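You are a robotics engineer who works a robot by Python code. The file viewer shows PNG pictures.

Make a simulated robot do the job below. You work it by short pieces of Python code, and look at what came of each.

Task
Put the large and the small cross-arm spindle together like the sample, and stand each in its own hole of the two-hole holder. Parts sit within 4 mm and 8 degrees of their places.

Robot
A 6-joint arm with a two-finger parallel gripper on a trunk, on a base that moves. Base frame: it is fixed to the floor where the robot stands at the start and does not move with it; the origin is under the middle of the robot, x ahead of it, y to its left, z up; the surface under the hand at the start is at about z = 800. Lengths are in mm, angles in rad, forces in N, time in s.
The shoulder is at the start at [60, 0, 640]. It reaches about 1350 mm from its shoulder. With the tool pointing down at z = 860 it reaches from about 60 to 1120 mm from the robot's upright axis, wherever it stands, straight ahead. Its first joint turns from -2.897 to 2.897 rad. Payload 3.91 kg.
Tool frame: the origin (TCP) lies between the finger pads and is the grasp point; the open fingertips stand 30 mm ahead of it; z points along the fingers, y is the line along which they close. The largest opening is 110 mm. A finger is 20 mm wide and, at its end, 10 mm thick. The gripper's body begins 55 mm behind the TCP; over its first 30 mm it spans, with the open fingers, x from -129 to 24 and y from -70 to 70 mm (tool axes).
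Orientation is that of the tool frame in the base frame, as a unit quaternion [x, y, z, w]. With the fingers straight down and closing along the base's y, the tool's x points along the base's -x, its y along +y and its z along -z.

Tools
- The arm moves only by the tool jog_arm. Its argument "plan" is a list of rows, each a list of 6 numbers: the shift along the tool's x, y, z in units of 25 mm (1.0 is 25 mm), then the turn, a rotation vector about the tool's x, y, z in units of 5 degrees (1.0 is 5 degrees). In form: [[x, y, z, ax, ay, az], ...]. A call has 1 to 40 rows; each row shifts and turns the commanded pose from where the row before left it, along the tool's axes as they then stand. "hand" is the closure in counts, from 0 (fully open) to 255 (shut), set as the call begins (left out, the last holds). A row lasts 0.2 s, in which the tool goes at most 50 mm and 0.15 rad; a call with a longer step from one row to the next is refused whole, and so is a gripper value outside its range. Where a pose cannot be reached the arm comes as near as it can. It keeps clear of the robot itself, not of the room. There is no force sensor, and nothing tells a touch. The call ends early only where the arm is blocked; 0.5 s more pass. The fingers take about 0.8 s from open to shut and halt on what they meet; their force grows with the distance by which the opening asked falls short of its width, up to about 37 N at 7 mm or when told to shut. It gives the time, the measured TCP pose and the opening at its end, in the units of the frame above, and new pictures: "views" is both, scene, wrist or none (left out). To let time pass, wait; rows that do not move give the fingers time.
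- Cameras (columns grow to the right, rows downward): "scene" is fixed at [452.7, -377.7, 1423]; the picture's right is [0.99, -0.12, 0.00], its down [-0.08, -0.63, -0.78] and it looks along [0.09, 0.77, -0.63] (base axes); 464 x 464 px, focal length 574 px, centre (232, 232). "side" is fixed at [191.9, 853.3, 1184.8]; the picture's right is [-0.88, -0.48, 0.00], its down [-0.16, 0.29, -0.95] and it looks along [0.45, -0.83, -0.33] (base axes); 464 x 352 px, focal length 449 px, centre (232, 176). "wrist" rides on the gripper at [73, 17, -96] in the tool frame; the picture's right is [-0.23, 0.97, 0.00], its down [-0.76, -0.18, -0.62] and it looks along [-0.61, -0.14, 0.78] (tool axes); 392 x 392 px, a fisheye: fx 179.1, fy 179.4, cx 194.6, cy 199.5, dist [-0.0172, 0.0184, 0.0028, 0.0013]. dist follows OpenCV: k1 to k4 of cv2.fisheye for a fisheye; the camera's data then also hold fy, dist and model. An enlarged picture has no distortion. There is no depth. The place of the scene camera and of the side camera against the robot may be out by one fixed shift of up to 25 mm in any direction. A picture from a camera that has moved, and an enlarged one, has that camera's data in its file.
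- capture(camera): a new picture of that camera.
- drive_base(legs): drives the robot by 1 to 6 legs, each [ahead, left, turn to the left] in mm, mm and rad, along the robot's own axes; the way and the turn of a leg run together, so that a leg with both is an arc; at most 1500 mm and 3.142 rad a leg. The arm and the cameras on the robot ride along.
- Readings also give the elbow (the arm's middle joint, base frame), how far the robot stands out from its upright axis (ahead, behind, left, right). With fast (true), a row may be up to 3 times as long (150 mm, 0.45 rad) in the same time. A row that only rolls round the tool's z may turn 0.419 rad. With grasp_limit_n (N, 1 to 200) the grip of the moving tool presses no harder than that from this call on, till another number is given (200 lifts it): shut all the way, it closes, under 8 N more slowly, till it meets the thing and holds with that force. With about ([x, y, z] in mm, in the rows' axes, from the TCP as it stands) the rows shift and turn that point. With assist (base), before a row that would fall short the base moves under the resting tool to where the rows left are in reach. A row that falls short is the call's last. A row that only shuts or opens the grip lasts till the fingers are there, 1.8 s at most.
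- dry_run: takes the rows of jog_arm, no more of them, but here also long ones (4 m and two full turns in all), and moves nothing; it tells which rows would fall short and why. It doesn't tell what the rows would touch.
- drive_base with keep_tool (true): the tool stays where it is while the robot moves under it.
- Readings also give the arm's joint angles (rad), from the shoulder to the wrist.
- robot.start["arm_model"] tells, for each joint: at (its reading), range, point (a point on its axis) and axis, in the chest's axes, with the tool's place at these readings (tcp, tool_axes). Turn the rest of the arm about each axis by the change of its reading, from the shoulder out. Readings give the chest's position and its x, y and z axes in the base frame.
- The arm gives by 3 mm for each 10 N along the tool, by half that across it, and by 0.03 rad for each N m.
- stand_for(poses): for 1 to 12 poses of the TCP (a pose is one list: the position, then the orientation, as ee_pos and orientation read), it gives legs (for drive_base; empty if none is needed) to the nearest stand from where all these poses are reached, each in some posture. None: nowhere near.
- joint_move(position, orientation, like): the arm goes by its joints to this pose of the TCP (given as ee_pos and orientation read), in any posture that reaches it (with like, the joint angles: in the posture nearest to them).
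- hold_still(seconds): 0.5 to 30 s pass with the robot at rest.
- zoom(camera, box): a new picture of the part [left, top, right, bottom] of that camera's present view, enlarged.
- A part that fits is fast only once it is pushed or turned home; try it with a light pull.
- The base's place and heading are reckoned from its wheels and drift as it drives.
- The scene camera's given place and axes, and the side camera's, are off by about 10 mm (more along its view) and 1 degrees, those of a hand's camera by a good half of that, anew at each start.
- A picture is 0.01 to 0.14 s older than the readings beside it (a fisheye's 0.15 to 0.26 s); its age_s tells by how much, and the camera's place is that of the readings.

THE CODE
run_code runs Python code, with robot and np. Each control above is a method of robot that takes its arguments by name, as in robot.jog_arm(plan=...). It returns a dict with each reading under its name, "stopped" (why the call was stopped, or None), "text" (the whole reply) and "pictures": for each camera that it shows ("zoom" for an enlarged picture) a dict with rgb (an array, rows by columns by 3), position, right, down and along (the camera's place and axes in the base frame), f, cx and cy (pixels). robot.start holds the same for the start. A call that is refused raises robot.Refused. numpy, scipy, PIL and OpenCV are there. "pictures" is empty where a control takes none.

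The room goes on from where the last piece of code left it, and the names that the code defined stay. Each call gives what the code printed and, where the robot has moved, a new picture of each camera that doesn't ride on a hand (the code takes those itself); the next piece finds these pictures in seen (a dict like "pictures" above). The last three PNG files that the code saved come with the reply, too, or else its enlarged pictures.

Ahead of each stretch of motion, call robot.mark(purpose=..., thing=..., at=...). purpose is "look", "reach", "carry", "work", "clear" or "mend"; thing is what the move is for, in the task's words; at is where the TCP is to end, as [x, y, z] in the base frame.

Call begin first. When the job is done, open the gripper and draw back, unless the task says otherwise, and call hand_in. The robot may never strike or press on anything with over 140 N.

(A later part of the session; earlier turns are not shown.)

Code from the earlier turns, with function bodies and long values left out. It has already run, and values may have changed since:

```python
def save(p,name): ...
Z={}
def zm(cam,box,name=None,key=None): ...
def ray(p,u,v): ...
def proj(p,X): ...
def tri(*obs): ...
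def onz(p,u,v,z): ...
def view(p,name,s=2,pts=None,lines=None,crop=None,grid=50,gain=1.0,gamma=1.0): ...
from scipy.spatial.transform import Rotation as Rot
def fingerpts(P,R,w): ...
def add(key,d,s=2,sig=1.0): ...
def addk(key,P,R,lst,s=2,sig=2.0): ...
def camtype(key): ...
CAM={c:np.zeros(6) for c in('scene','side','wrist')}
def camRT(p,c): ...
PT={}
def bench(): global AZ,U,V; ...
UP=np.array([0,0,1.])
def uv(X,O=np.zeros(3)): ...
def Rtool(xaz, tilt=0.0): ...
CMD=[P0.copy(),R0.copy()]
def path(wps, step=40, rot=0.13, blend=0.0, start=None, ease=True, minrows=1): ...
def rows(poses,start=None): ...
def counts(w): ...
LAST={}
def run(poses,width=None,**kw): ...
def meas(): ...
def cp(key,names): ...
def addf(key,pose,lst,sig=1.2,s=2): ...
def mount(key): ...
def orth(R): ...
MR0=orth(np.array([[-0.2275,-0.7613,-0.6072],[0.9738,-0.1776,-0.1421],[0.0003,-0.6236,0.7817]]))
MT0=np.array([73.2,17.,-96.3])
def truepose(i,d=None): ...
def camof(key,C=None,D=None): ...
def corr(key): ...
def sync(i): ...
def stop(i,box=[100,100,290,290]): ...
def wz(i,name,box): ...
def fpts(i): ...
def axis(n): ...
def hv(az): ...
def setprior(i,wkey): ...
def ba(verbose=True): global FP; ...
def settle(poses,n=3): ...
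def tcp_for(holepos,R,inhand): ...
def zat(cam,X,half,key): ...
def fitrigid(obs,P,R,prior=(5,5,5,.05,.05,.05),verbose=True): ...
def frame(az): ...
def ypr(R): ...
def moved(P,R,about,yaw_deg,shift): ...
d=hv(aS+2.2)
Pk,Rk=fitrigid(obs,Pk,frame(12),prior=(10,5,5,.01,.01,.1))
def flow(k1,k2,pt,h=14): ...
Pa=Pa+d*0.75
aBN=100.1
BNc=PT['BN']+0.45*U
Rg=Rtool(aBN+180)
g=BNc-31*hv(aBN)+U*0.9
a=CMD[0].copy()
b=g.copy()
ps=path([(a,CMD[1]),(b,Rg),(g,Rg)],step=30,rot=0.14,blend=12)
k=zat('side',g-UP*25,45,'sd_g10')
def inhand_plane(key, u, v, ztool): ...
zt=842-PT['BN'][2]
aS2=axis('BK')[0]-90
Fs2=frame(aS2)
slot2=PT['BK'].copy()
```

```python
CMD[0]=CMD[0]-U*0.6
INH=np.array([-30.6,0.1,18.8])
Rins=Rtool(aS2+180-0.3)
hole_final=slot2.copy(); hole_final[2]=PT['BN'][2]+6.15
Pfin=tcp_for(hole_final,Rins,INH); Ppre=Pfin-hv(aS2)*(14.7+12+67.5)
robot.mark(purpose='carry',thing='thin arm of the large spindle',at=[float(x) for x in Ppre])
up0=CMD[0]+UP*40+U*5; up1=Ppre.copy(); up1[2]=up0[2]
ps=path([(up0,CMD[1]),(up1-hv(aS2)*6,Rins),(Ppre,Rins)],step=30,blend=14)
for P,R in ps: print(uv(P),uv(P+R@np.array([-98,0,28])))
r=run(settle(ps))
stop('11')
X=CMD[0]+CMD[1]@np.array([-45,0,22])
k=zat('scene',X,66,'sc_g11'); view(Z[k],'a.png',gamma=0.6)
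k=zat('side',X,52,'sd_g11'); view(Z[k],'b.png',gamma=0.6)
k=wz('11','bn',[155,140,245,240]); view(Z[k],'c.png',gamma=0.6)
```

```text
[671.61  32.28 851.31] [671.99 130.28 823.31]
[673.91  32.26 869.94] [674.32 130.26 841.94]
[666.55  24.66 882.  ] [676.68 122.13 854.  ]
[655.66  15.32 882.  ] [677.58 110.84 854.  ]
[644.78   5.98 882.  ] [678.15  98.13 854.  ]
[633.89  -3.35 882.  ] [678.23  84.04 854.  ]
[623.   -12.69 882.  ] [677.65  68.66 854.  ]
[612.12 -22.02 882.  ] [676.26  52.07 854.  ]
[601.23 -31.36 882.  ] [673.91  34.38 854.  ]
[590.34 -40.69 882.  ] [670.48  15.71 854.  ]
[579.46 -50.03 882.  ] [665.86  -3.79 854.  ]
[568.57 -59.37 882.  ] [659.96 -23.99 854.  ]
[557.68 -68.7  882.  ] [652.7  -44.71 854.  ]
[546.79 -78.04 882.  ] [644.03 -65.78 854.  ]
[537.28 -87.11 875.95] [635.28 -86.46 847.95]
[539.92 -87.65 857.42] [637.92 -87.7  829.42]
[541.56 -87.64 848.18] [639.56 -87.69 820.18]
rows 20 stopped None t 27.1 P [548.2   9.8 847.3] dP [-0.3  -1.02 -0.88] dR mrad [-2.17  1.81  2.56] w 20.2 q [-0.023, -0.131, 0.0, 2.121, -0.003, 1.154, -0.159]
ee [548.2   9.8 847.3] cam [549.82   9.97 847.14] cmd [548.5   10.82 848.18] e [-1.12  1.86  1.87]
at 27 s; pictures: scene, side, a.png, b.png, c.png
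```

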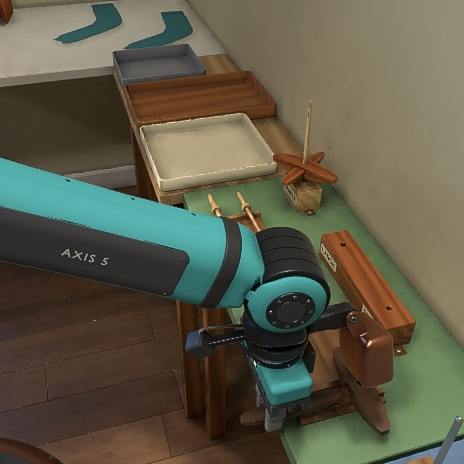

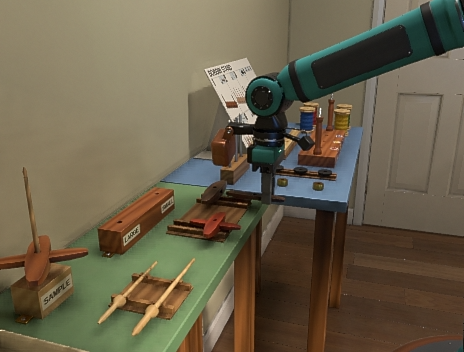

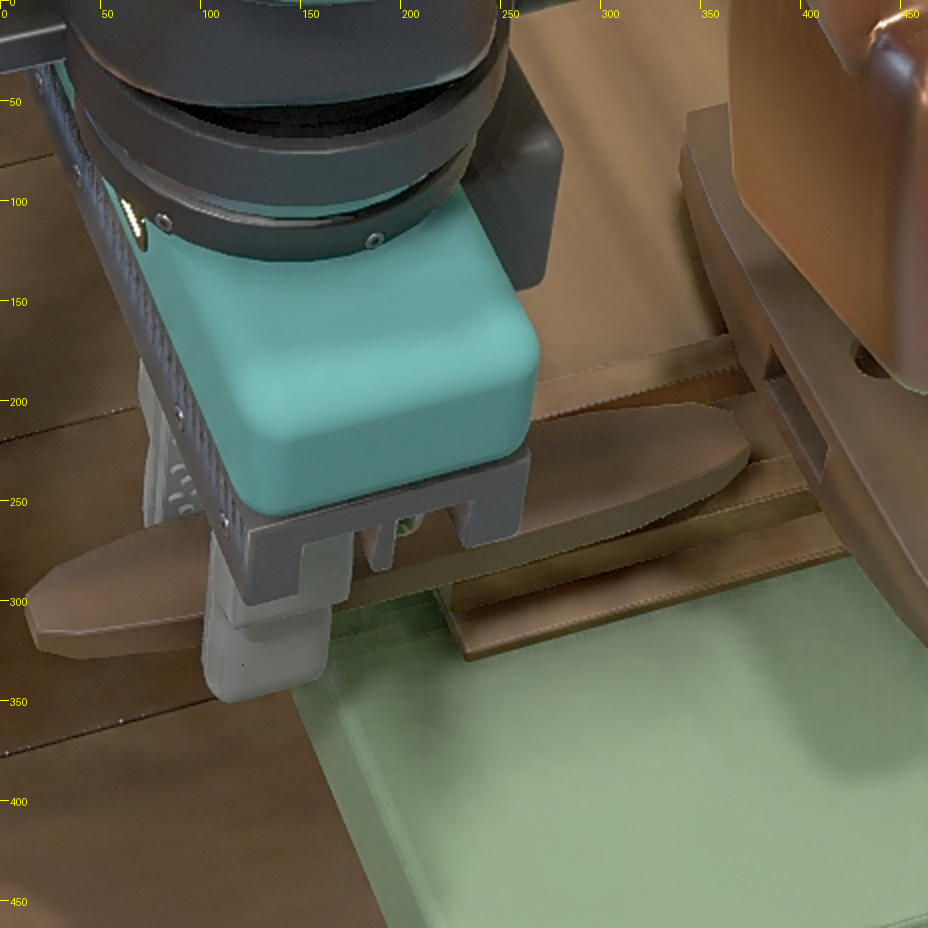

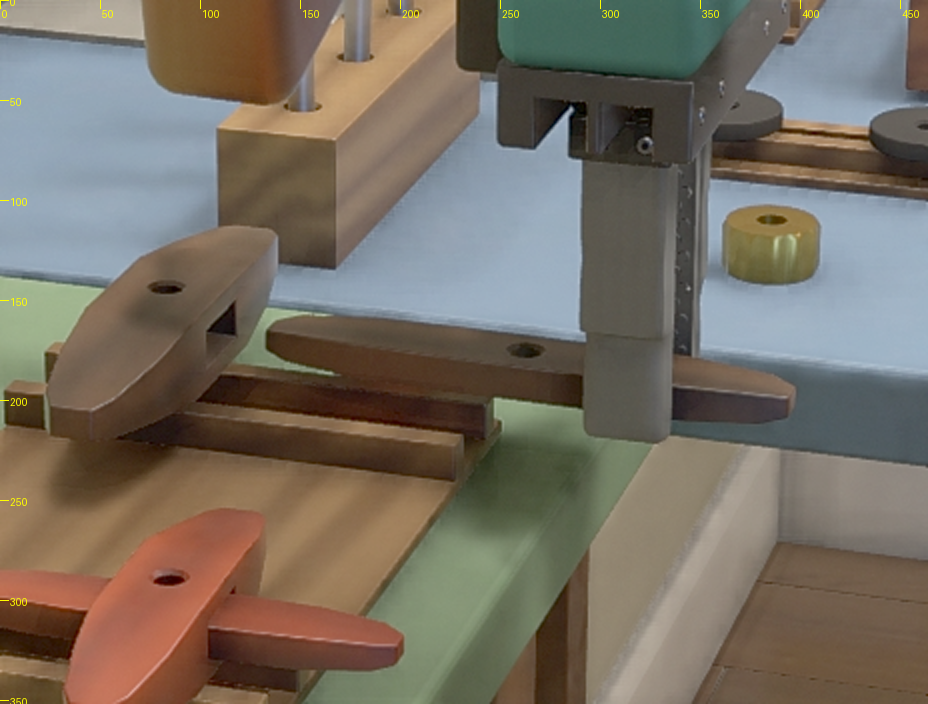

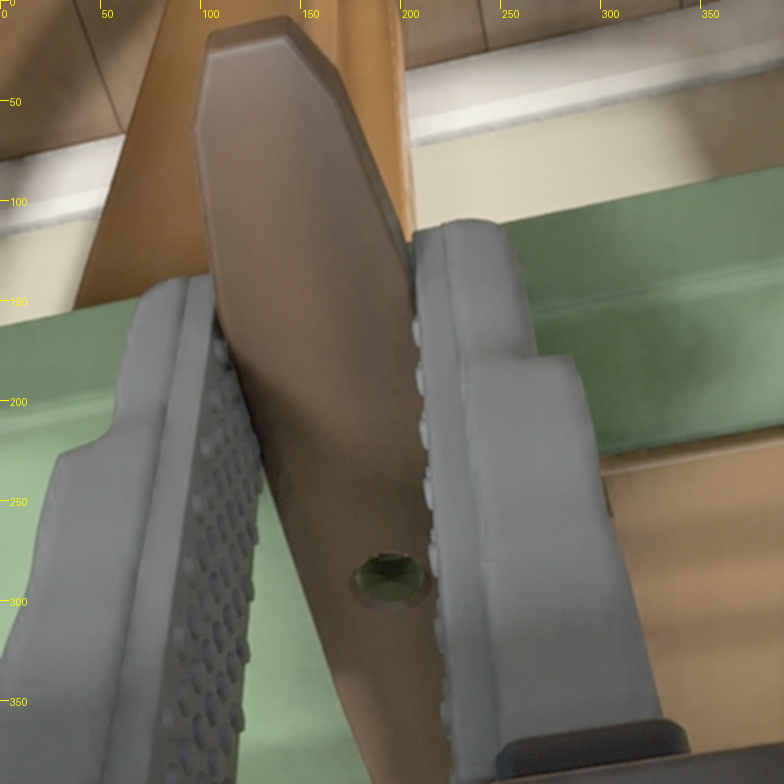

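```python
Xf=CMD[0]+CMD[1]@np.array([-98,0,22]); Xn=CMD[0]+CMD[1]@np.array([37,0,22])
k=zat('scene',Xf+U*3,24,'sc_11f'); view(Z[k],'a.png',gamma=0.5,pts=cp(k,['BKs_tp','BKs_bp','BKs_tm','BKs_bm']))
k=zat('side',Xf-U*12,30,'sd_11f'); view(Z[k],'b.png',gamma=0.5,pts=cp(k,['BK','BKs_tp','BKs_bp','BKs_tm','BKs_bm']))
k=zat('scene',Xn,24,'sc_11n'); view(Z[k],'c.png',gamma=0.5)
print([inhand_plane('w11_bn',*q) for q in[(390,583,zt),(287,38,zt+2.4),(209,51,zt+2.4)]])
```

```text
[array([-31.04,  -0.56,  18.77]), array([36.75,  4.37, 21.17]), array([37.23, -3.  , 21.17])]
at 27 s; pictures: a.png, b.png, c.png
```

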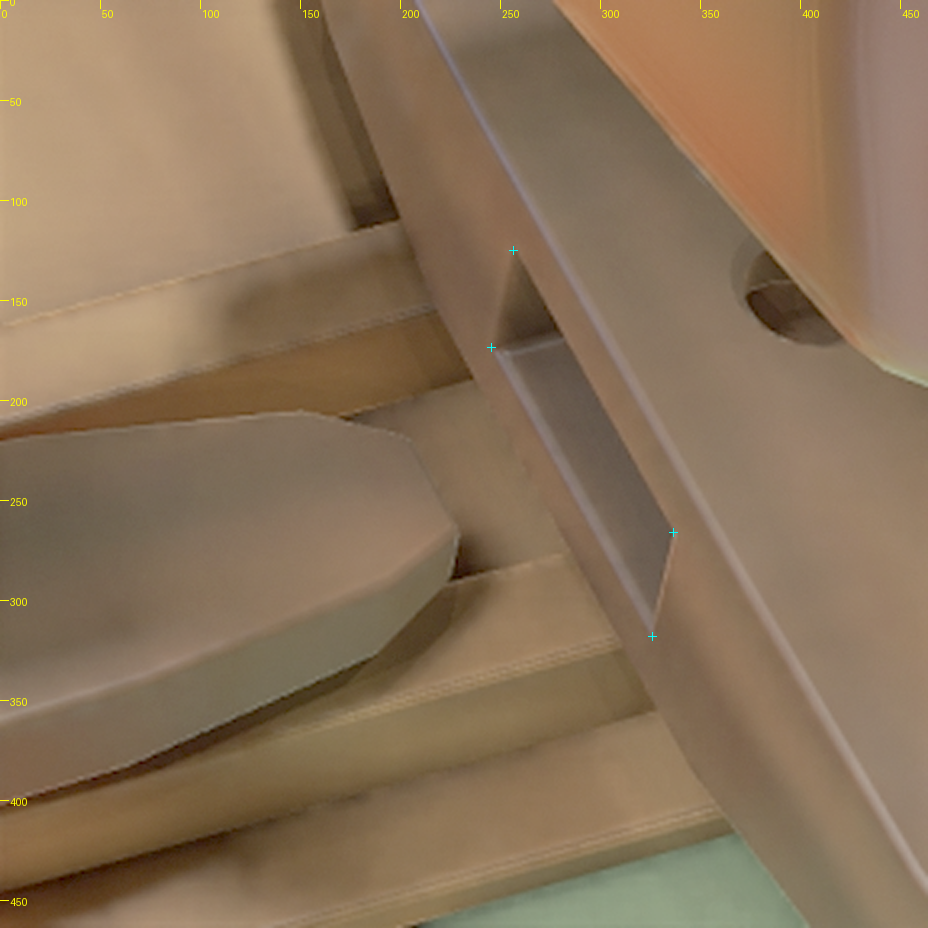

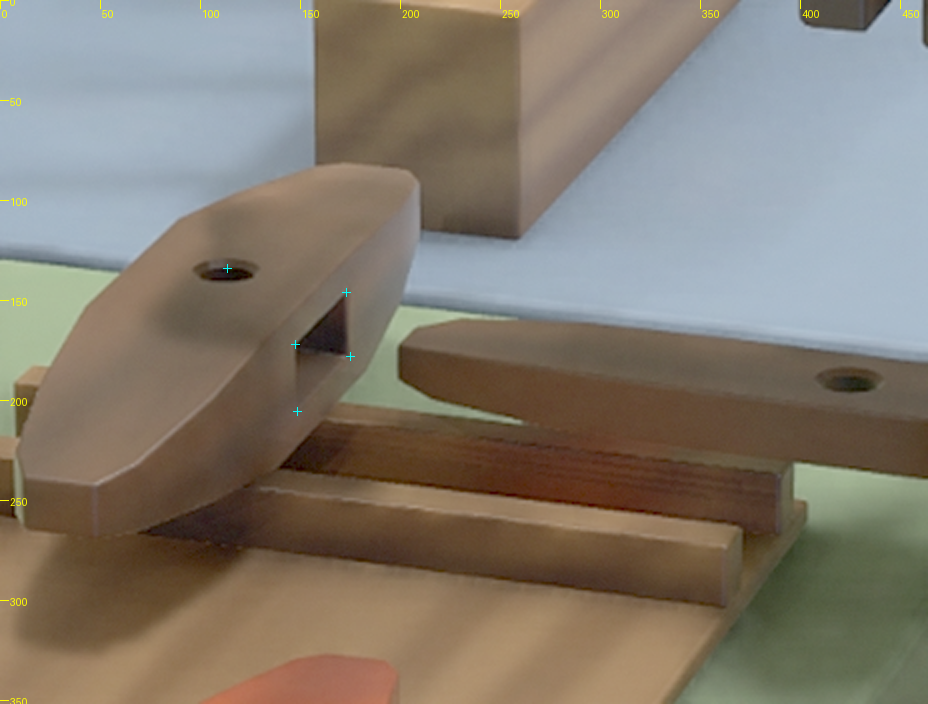

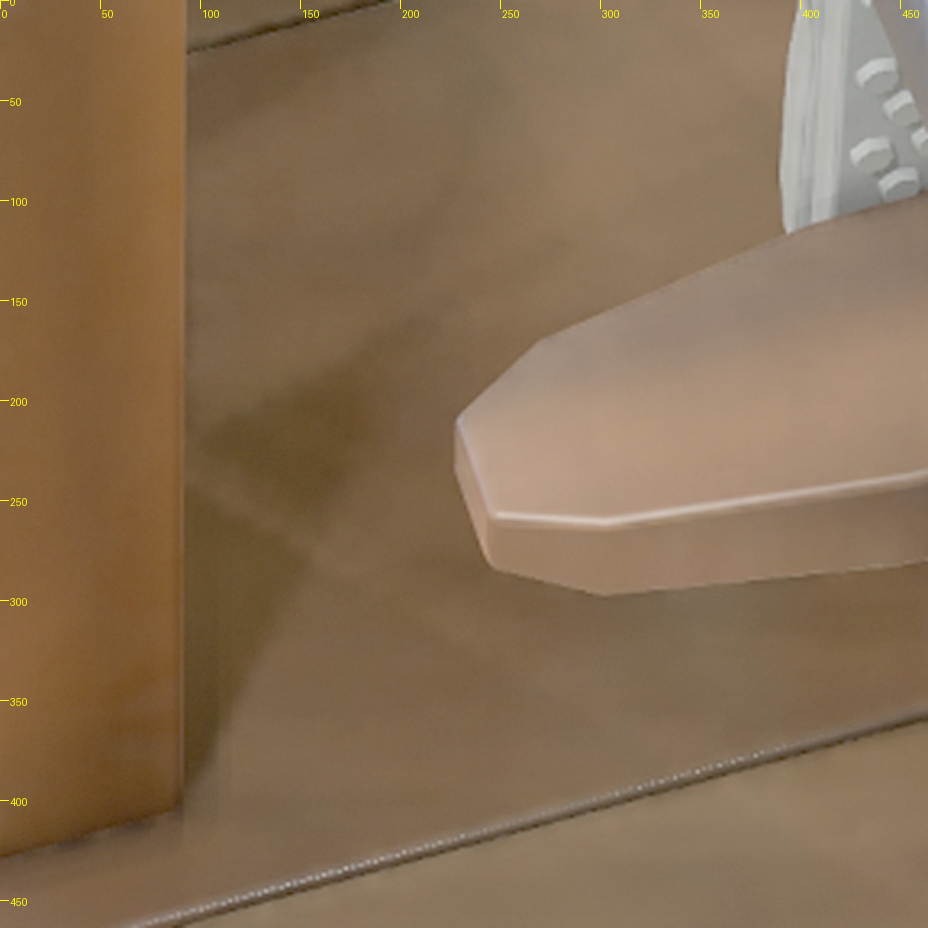

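```python
L2,hw2,ht2=67.6,3.85,2.3
obs=[('sc_11f',(L2,hw2,ht2),(409,435)),('sc_11f',(L2,-hw2,ht2),(461,531)),('sc_11f',(L2,-hw2,-ht2),(451,582)),
('sd_11f',(0,0,4.75),(849,379)),('sd_11f',(L2,hw2,ht2),(398,346)),('sd_11f',(L2,hw2,-ht2),(398,374)),('sd_11f',(L2,-hw2,ht2),(414,328)),
('sc_11n',(-L2,hw2,ht2),(456,418)),('sc_11n',(-L2,-hw2,ht2),(496,516)),('sc_11n',(-L2,-hw2,-ht2),(492,568)),('sc_11n',(-L2,hw2,-ht2),(454,470)),
('sd_g11',(-L2,hw2,ht2),(788,397)),('sd_g11',(-L2,hw2,-ht2),(788,414)),('sd_g11',(-L2,-hw2,ht2),(795,386))]
Pa,Ra=fitrigid(obs,slot2-Fs2[:,0]*94,Fs2,prior=(5,5,5,.01,.05,.05))
MK2={n:Fs2.T@(PT[n]-slot2) for n in ['BK','BK_pf','BK_pb','BK_mf','BK_mb']}; print(MK2)
sw,sh,bw=11.8,5.2,14.75
obs=[('sc_11f',(-bw,sw,sh),(515,251)),('sc_11f',(-bw,sw,-sh),(491,349)),('sc_11f',(-bw,-sw,sh),(676,536)),('sc_11f',(-bw,-sw,-sh),(653,634)),
('sd_11f',(-bw,sw,sh),(295,348)),('sd_11f',(-bw,sw,-sh),(296,413)),('sd_11f',(-bw,-sw,sh),(346,295)),('sd_11f',(-bw,-sw,-sh),(348,357)),('sd_11f',(0,0,11.1),(226,270)),
('sc_arms2',(0,0,11.1),(610.5,396)),('sc_arms2',(-5.2,67.6,4.2),(360,73)),('sc_arms2',(5.2,67.6,4.2),(426,58)),('sc_arms2',(-5.2,-67.6,4.2),(806,851)),('sc_arms2',(5.2,-67.6,4.2),(878,833)),
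('sd_11f',(-5.2,67.6,4.2),(96,485)),('sd_11f',(5.2,67.6,4.2),(24,478))]
Pk,Rk=fitrigid(obs,slot2,Fs2,prior=(5,5,5,.005,.005,.05))
print('thick',Fs2.T@(Pk-slot2),ypr(Rk)); Fk=frame(ypr(Rk)[0])
print('thin',Fk.T@(Pa-Pk),ypr(Ra),'tip',Fk.T@(Pa+Ra[:,0]*L2-Pk))
```

```text
res [ 0.1  1.6 -1.   0.3 -0.2 -3.9  0.2 -0.9 -0.1 -0.2 -0.1  0.4  0.5 -0.3  0.6  1.2 -1.4  3.1  0.2 -1.8  1.3 -3.6 -0.1  0.2 -0.5  0.4 -0.3 -0. ] sd [0.04 0.09 0.1  8.31 2.02 1.19]
{'BK': array([ 0.  ,  0.  , 11.18]), 'BK_pf': array([-4.82, 67.98,  4.  ]), 'BK_pb': array([ 5.76, 67.73,  3.91]), 'BK_mf': array([ -4.85, -66.4 ,   2.46]), 'BK_mb': array([  5.79, -66.72,   2.37])}
res [-0.1  1.   1.8 -0.4 -1.   0.3 -0.5 -1.2 -0.4 -0.3 -0.5  0.4  0.7 -1.2  0.   0.4  0.1  0.7 -0.3  0.4  0.5  0.3 -0.7  0.   0.7  0.6  0.4 -0.7 -0.7
  0.2  0.4 -0.7] sd [0.05 0.08 0.09 1.79 3.46 1.62]
thick [ 0.15  0.22 -0.27] [10.38 -0.12 -0.01]
thin [-94.8   -1.57   0.62] [ 9.76  0.27 -0.42] tip [-27.21  -2.3    0.94]
at 27 s; pictures: none, as the robot has not moved
```

```python
d=Fk[:,0]; n=Fk[:,1]
Q=Rot.from_rotvec(UP*np.radians(0.7)+n*np.radians(0.22)).as_matrix()
Pn=Pa+Q@(CMD[0]-Pa)+n*1.57-UP*0.7; Rn=Q@CMD[1]
robot.mark(purpose='work',thing='thin arm of the large spindle',at=[float(x) for x in Pn+d*94.8])
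r=run(settle(path([(Pn+d*9,Rn),(Pn+d*48,Rn)],step=10),3))
stop('12')
Pa=Pa+n*1.57-UP*0.7+d*48; Ra=Q@Ra
def thinpts(P,R,L,hw,ht): return [P+R@np.array([a*L,b*hw,c*ht]) for a in(1,-1) for b in(1,-1) for c in(1,-1)]
def look12(i):
    Xf=Pa+Ra[:,0]*L2; Xn=Pa-Ra[:,0]*L2
    k=zat('scene',(Xf+Xn)/2+U*5-V*10,72,'sc_%s'%i); view(Z[k],'a.png',gamma=0.5,pts=proj(corr(k),thinpts(Pa,Ra,L2,hw2,ht2)+[Pk+Rk@np.array([a*5.2,-67.6,4.2]) for a in(1,-1)]))
    k=zat('side',(Xf+Xn)/2,39,'sd_%s'%i); view(Z[k],'b.png',gamma=0.5,pts=proj(corr(k),thinpts(Pa,Ra,L2,hw2,ht2)+[Pk+Rk@np.array([0,0,11.1])]))
    k=wz(i,'bn',[165,185,235,255]); view(Z[k],'c.png',gamma=0.5)
look12('12')
```

```text
rows 10 stopped None t 29.2 P [596.4  19.2 846.9] dP [ 0.82 -1.46 -0.7 ] dR mrad [ 0.53 -1.78  2.48] w 20.2 q [-0.04, -0.052, 0.0, 2.042, -0.003, 1.152, -0.15]
ee [596.4  19.2 846.9] cam [596.59  18.84 846.82] cmd [595.58  20.66 847.6 ] e [-2.88  3.25 -4.29]
at 29 s; pictures: scene, side, a.png, b.png, c.png
```

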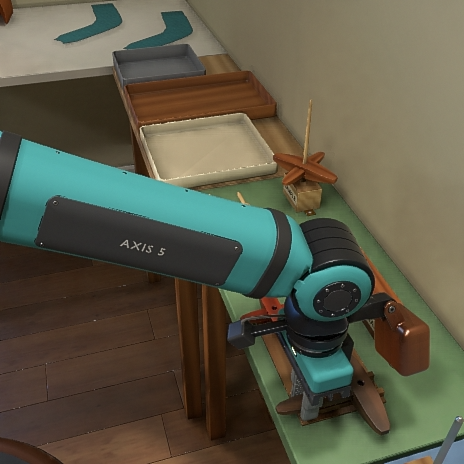

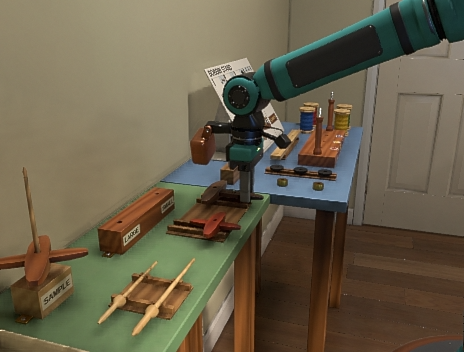

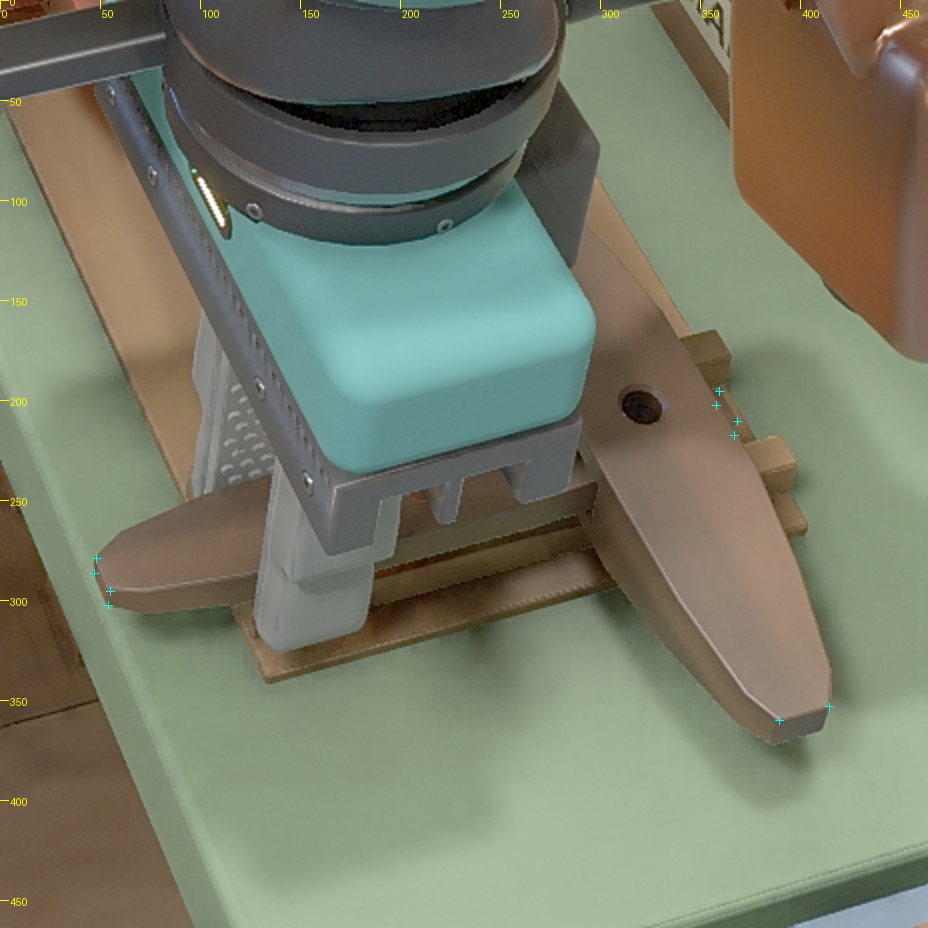

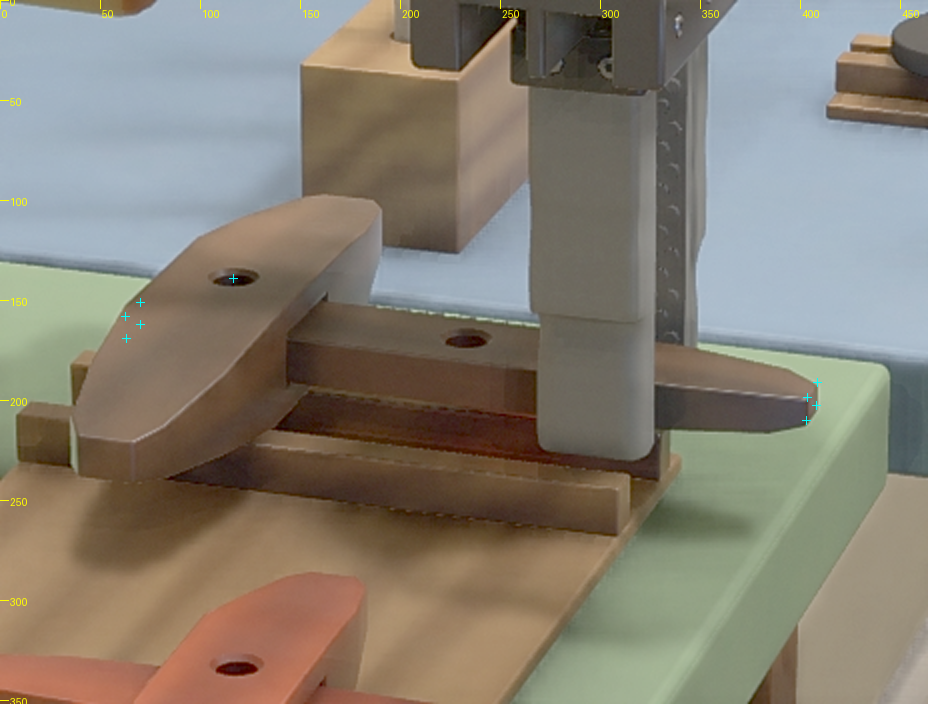

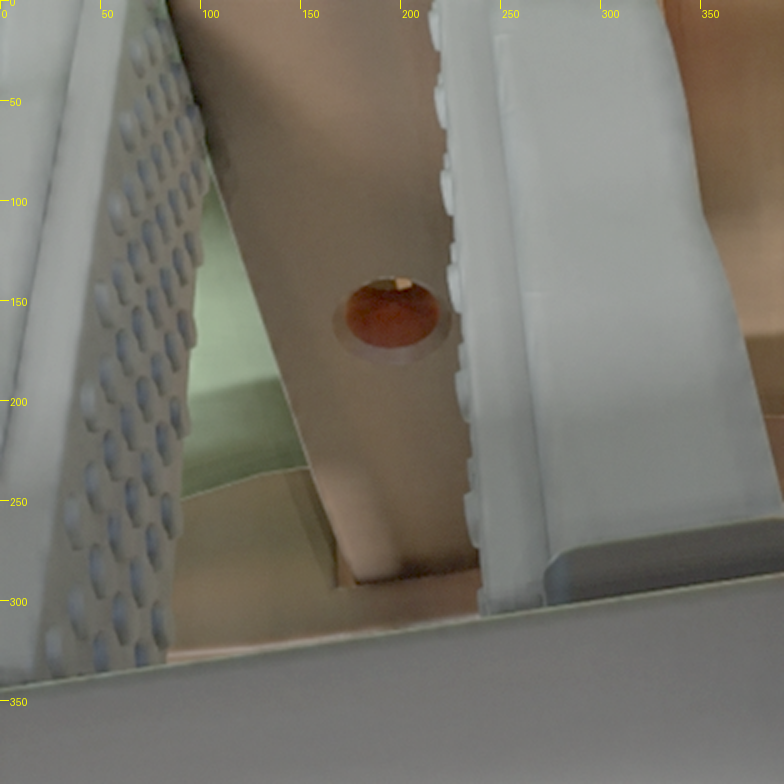

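```python
Xn=Pa-Ra[:,0]*L2
k=zat('scene',Xn,24,'sc_12n'); view(Z[k],'a.png',gamma=0.5,pts=proj(corr(k),thinpts(Pa,Ra,L2,hw2,ht2)))
k=zat('side',Pa+Ra[:,0]*20,20,'sd_12f'); view(Z[k],'b.png',gamma=0.5,pts=proj(corr(k),[Pa+Ra[:,2]*4.75,Pk+Rk[:,2]*11.1]))
k=zat('scene',Pk-d*15,20,'sc_12f'); view(Z[k],'c.png',gamma=0.5)
print(inhand_plane('w12_bn',392,321,zt))
```

```text
[-31.01  -0.54  18.77]
at 29 s; pictures: a.png, b.png, c.png
```

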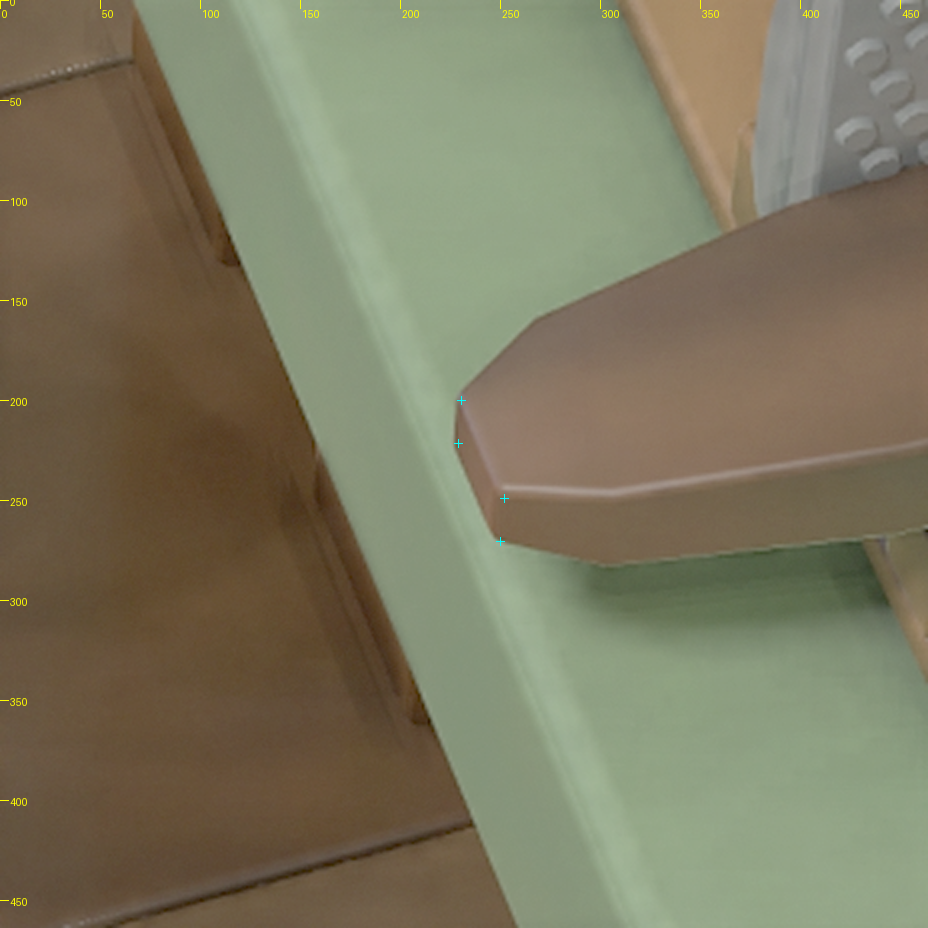

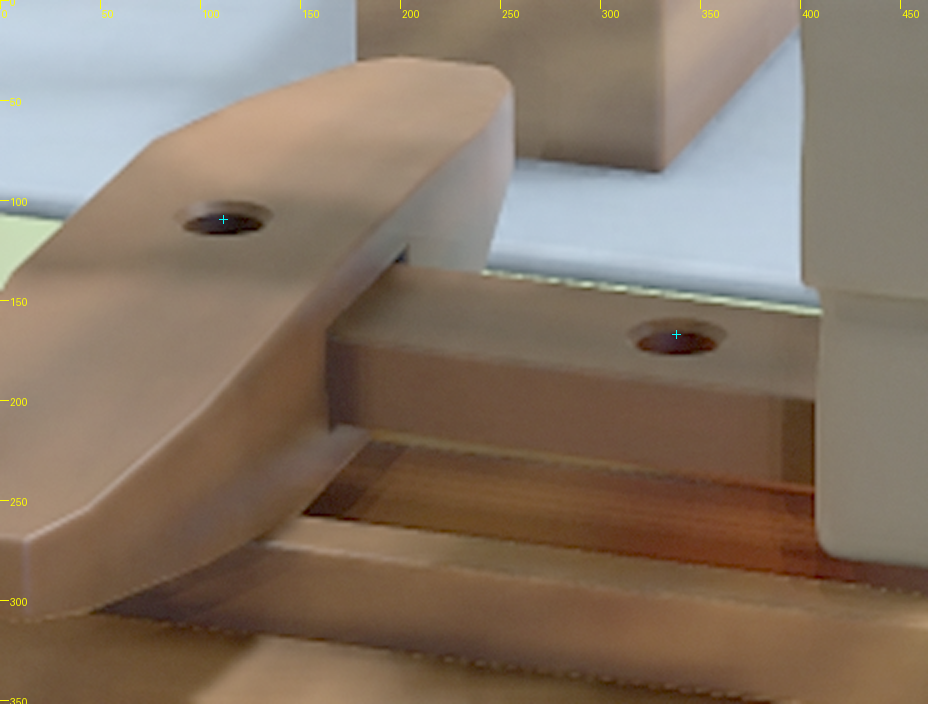

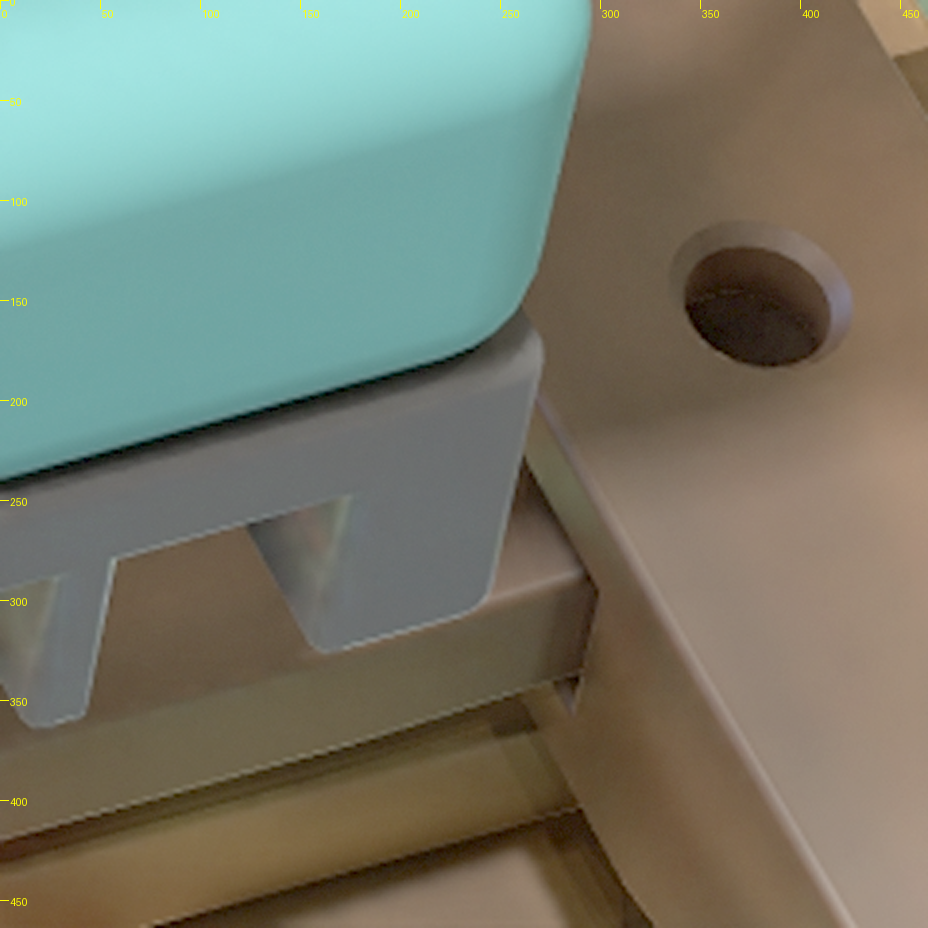

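```python
Pn=CMD[0]-n*0.2
r=run(settle(path([(Pn+d*6,CMD[1]),(Pn+d*46.6,CMD[1])],step=7),3))
stop('13')
Pa=Pa+d*46.6
def look13(i):
    k=zat('scene',Pk-V*12,72,'sc_%s'%i); view(Z[k],'a.png',gamma=0.5,pts=proj(corr(k),thinpts(Pa,Ra,L2,hw2,ht2)+[Pk+Rk@np.array([a*5.2,-67.6,4.2]) for a in(1,-1)]))
    k=zat('side',Pk,39,'sd_%s'%i); view(Z[k],'b.png',gamma=0.5,pts=proj(corr(k),thinpts(Pa,Ra,L2,hw2,ht2)+[Pk+Rk@np.array([0,0,11.1])]+[Pk+Rk@np.array([a*5.2,67.6,4.2]) for a in(1,-1)]))
    k=wz(i,'bn',[165,185,235,255]); view(Z[k],'c.png',gamma=0.5)
look13('13')
```

```text
rows 12 stopped None t 31.7 P [641.5  28.6 847.3] dP [ 0.05 -0.26 -0.3 ] dR mrad [ 0.53 -1.78  2.48] w 20.2 q [-0.049, 0.024, 0.0, 1.958, -0.002, 1.159, -0.141]
ee [641.5  28.6 847.3] cam [643.28  27.58 846.66] cmd [641.45  28.86 847.6 ] e [-2.12  1.34 -2.08]
at 32 s; pictures: scene, side, a.png, b.png, c.png
```

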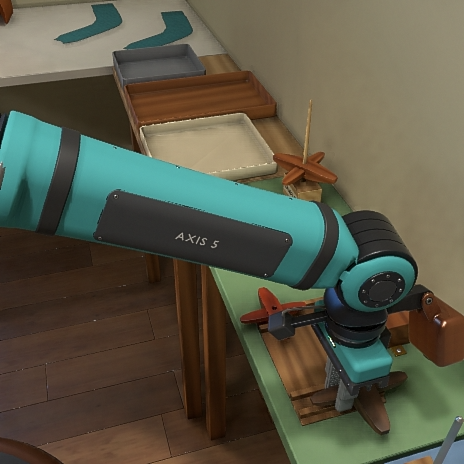

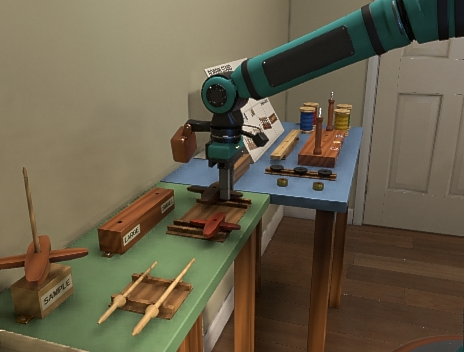

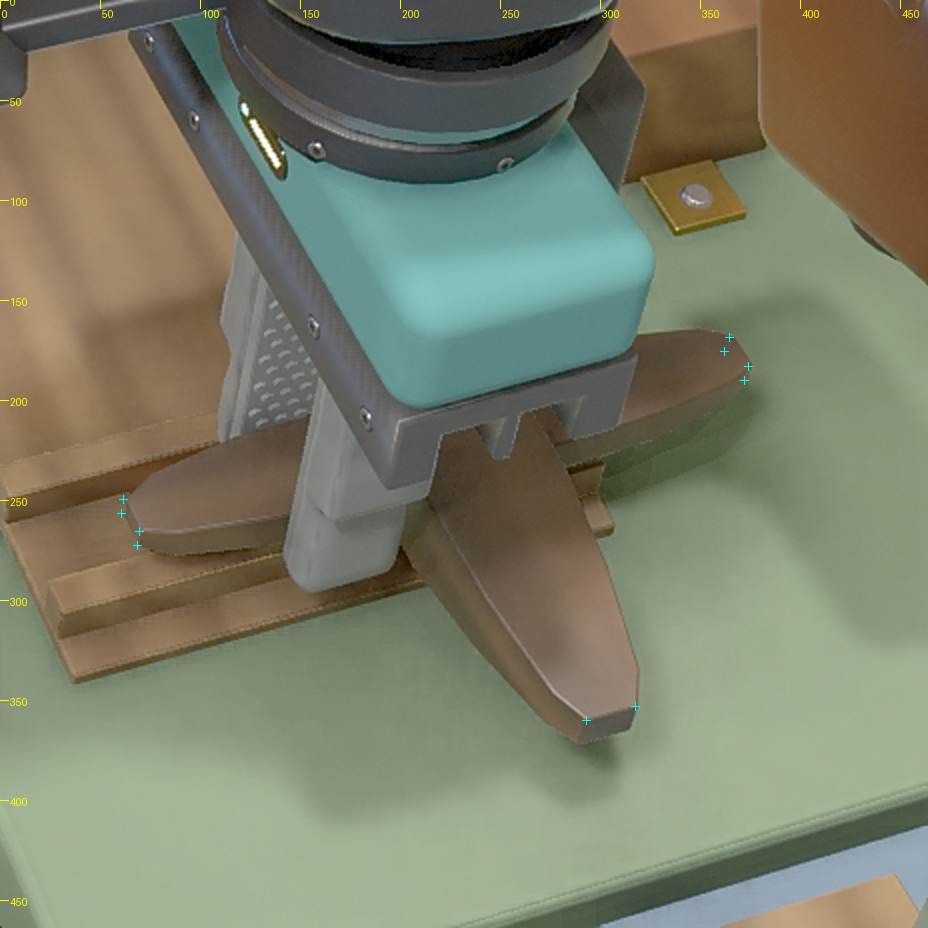

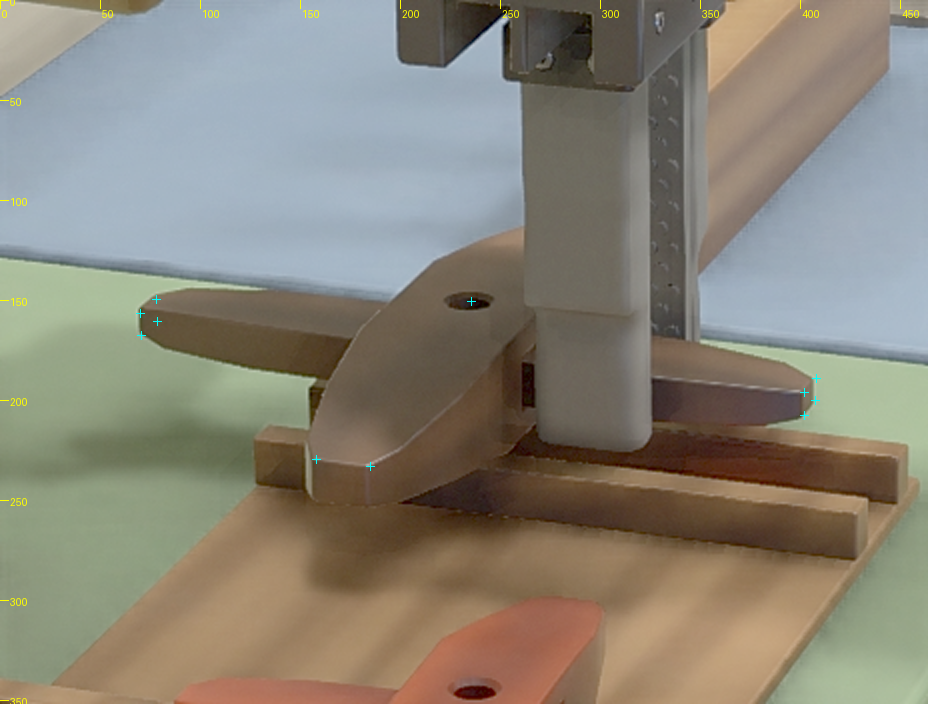

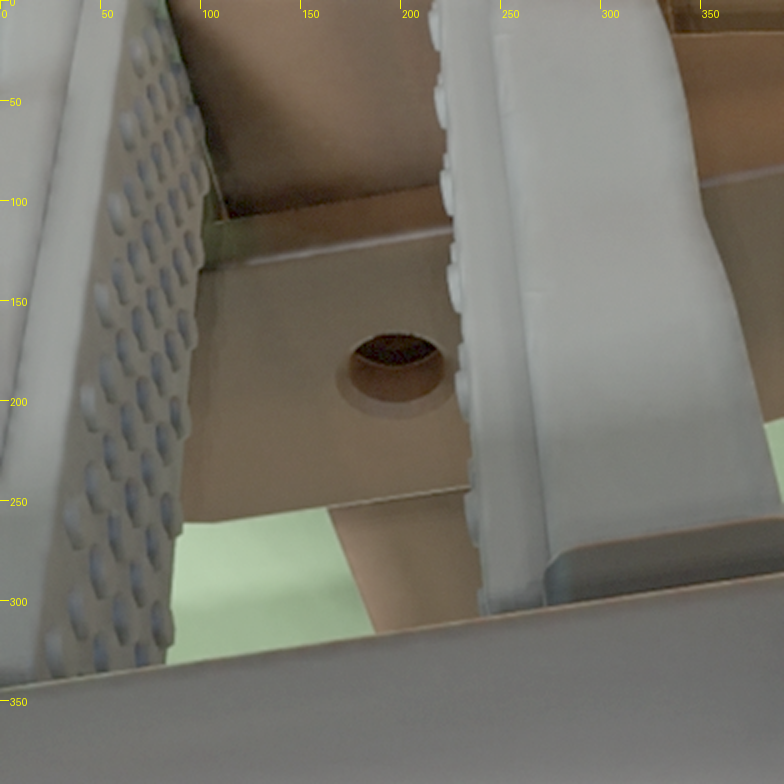

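```python
print('thick hole in tool',inhand_plane('w13_bn',397,375,zt-6.45),' thin hole at -31.0,-0.55')
def online(key,u,v,A,B):
    # nearest point on line AB to the ray; returns distance along and ray's miss
    o,dd=ray(corr(key),u/2,v/2); a=(B-A)/np.linalg.norm(B-A); nn=np.cross(a,dd); m=(o-A)@nn/np.linalg.norm(nn)
    t=np.linalg.lstsq(np.stack([a,-dd],1),o-A,rcond=None)[0][0]; return round(t,1),round(m,2)
A,B=PT['Lbase'],PT['Ltop']; print('L',np.linalg.norm(B-A),uv(A),uv(B))
for q in [(239,287),(190,287),(288,283),(222,293),(260,283),(470,795),(499,785),(139,138),(183,114),(187,240),(234,218),(283,425),(322,412)]: print(q,online('sc_shaft',*q,A,B))
A,B=PT['Sbase'],PT['Stop']; print('S',np.linalg.norm(B-A),uv(A),uv(B))
for q in [(569,259),(521,262),(617,255),(553,263),(586,255),(759,622),(781,613),(463,108),(497,92),(520,212),(556,196),(643,430),(671,418)]: print(q,online('sc_shaft',*q,A,B))
q=corr('sc_shaft')
print('rack rails',[uv(onz(q,u/2,v/2,813.5)) for u,v in[(141,381),(154,408),(241,599),(254,629),(706,281),(718,304),(826,491),(842,518)]])
print('rail z',tri((q,154/2,408/2),(corr('sd_shaft'),671/2,437/2)),tri((q,141/2,381/2),(corr('sd_shaft'),656/2,457/2)),PT['SR_pf'])
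q=corr('sc_hold')
print('holes',np.linalg.norm(onz(q,298/2,150/2,845.3)-onz(q,342/2,150/2,845.3)),np.linalg.norm(onz(q,302/2,153/2,844.3)-onz(q,339/2,153/2,844.3)),np.linalg.norm(onz(q,602/2,572/2,845.3)-onz(q,645/2,572/2,845.3)),np.linalg.norm(onz(q,606/2,574/2,844.3)-onz(q,641/2,574/2,844.3)))
for n_ in ['holeL','holeS','Mtip','Mhole','rod']: print(n_,uv(PT[n_]))
```

```text
thick hole in tool [-31.05  -0.29  12.32]  thin hole at -31.0,-0.55
L 204.624729260593 [597.85 402.35 817.67] [598.36 197.73 817.28]
(239, 287) (np.float64(55.9), np.float64(-0.08))
(190, 287) (np.float64(50.3), np.float64(-7.54))
(288, 283) (np.float64(60.7), np.float64(7.62))
(222, 293) (np.float64(55.4), np.float64(-3.1))
(260, 283) (np.float64(57.4), np.float64(3.39))
(470, 795) (np.float64(190.2), np.float64(-2.28))
(499, 785) (np.float64(191.0), np.float64(2.37))
(139, 138) (np.float64(7.0), np.float64(-4.4))
(183, 114) (np.float64(6.4), np.float64(4.33))
(187, 240) (np.float64(38.4), np.float64(-4.56))
(234, 218) (np.float64(38.6), np.float64(4.3))
(283, 425) (np.float64(93.0), np.float64(-3.49))
(322, 412) (np.float64(94.4), np.float64(3.2))
S 169.88725269690318 [653.9  394.48 817.29] [654.14 224.59 817.03]
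(569, 259) (np.float64(55.8), np.float64(-0.03))
(521, 262) (np.float64(50.5), np.float64(-7.43))
(617, 255) (np.float64(61.1), np.float64(7.38))
(553, 263) (np.float64(54.7), np.float64(-2.74))
(586, 255) (np.float64(57.1), np.float64(2.82))
(759, 622) (np.float64(155.6), np.float64(-1.7))
(781, 613) (np.float64(156.2), np.float64(2.02))
(463, 108) (np.float64(6.1), np.float64(-3.4))
(497, 92) (np.float64(6.9), np.float64(3.18))
(520, 212) (np.float64(38.7), np.float64(-3.46))
(556, 196) (np.float64(39.6), np.float64(3.28))
(643, 430) (np.float64(102.8), np.float64(-3.07))
(671, 418) (np.float64(103.6), np.float64(1.9))
rack rails [array([576.52, 331.05, 813.5 ]), array([576.64, 323.31, 813.5 ]), array([576.69, 271.17, 813.5 ]), array([576.6 , 263.36, 813.5 ]), array([675.97, 330.74, 813.5 ]), array([675.75, 323.96, 813.5 ]), array([675.64, 270.65, 813.5 ]), array([675.69, 263.26, 813.5 ])]
rail z (array([509.4 , 421.57, 813.39]), [0.0, 0.0]) (array([507.83, 428.4 , 813.95]), [0.0, 0.0]) [506.29 436.9  803.3 ]
holes 10.901387252151492 9.17348351250091 9.38942756501177 7.65093500139747
holeL [761.12 162.47 845.33]
holeS [761.18  12.36 845.34]
Mtip [ 771.26  358.02 1011.32]
Mhole [771.39 357.74 883.94]
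rod [ 679.63 -230.97  960.22]
at 32 s; pictures: none, as the robot has not moved
```

```python
def boxpts(lo,hi,R=np.eye(3),c=np.zeros(3),st=6):
    ax=[np.linspace(lo[i],hi[i],max(2,int((hi[i]-lo[i])/st)+1)) for i in range(3)]
    G=np.stack(np.meshgrid(*ax,indexing='ij'),-1).reshape(-1,3); m=((G==np.array(lo))|(G==np.array(hi))).any(1)
    return G[m]@R.T+c
def boxlines(lo,hi,R=np.eye(3),c=np.zeros(3)):
    C=np.array([[x,y,z] for x in(lo[0],hi[0]) for y in(lo[1],hi[1]) for z in(lo[2],hi[2])],float)@R.T+c
    return [C[[i,j]] for i in range(8) for j in range(i+1,8) if bin(i^j).count('1')==1]
Ry=lambda a:Rot.from_euler('y',a,degrees=True).as_matrix()
GB=dict(housing=((-24,-64,-102),(24,64,-55),np.eye(3),np.zeros(3)),small=((-46,-18,-100),(-24,18,-58),np.eye(3),np.zeros(3)),
 brown=((-129,-36,-135),(-85,36,-55),np.eye(3),np.zeros(3)),cube=((-13,-13,-13),(13,13,13),MR0,MT0-MR0[:,2]*15),
 flange=((-38,-38,-175),(38,38,-102),np.eye(3),np.zeros(3)),bracket=((-110,-18,-160),(-38,18,-125),np.eye(3),np.zeros(3)))
def glines(key,P,R): 
    q=corr(key); return [[tuple(x) for x in proj(q,l@R.T+P)] for b in GB.values() for l in boxlines(*b)]
P,R=truepose('13')
k=zat('side',P+UP*80+U*20,70,'sd_body'); view(Z[k],'a.png',gamma=0.6,lines=glines(k,P,R))
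k=zat('scene',P+UP*80+U*20,110,'sc_body'); view(Z[k],'b.png',gamma=0.6,lines=glines(k,P,R))
P,R=truepose('1'); view(Z['sd_b1'],'c.png',gamma=0.6,lines=glines('sd_b1',P,R))
```

```text
at 32 s; pictures: a.png, b.png, c.png
```

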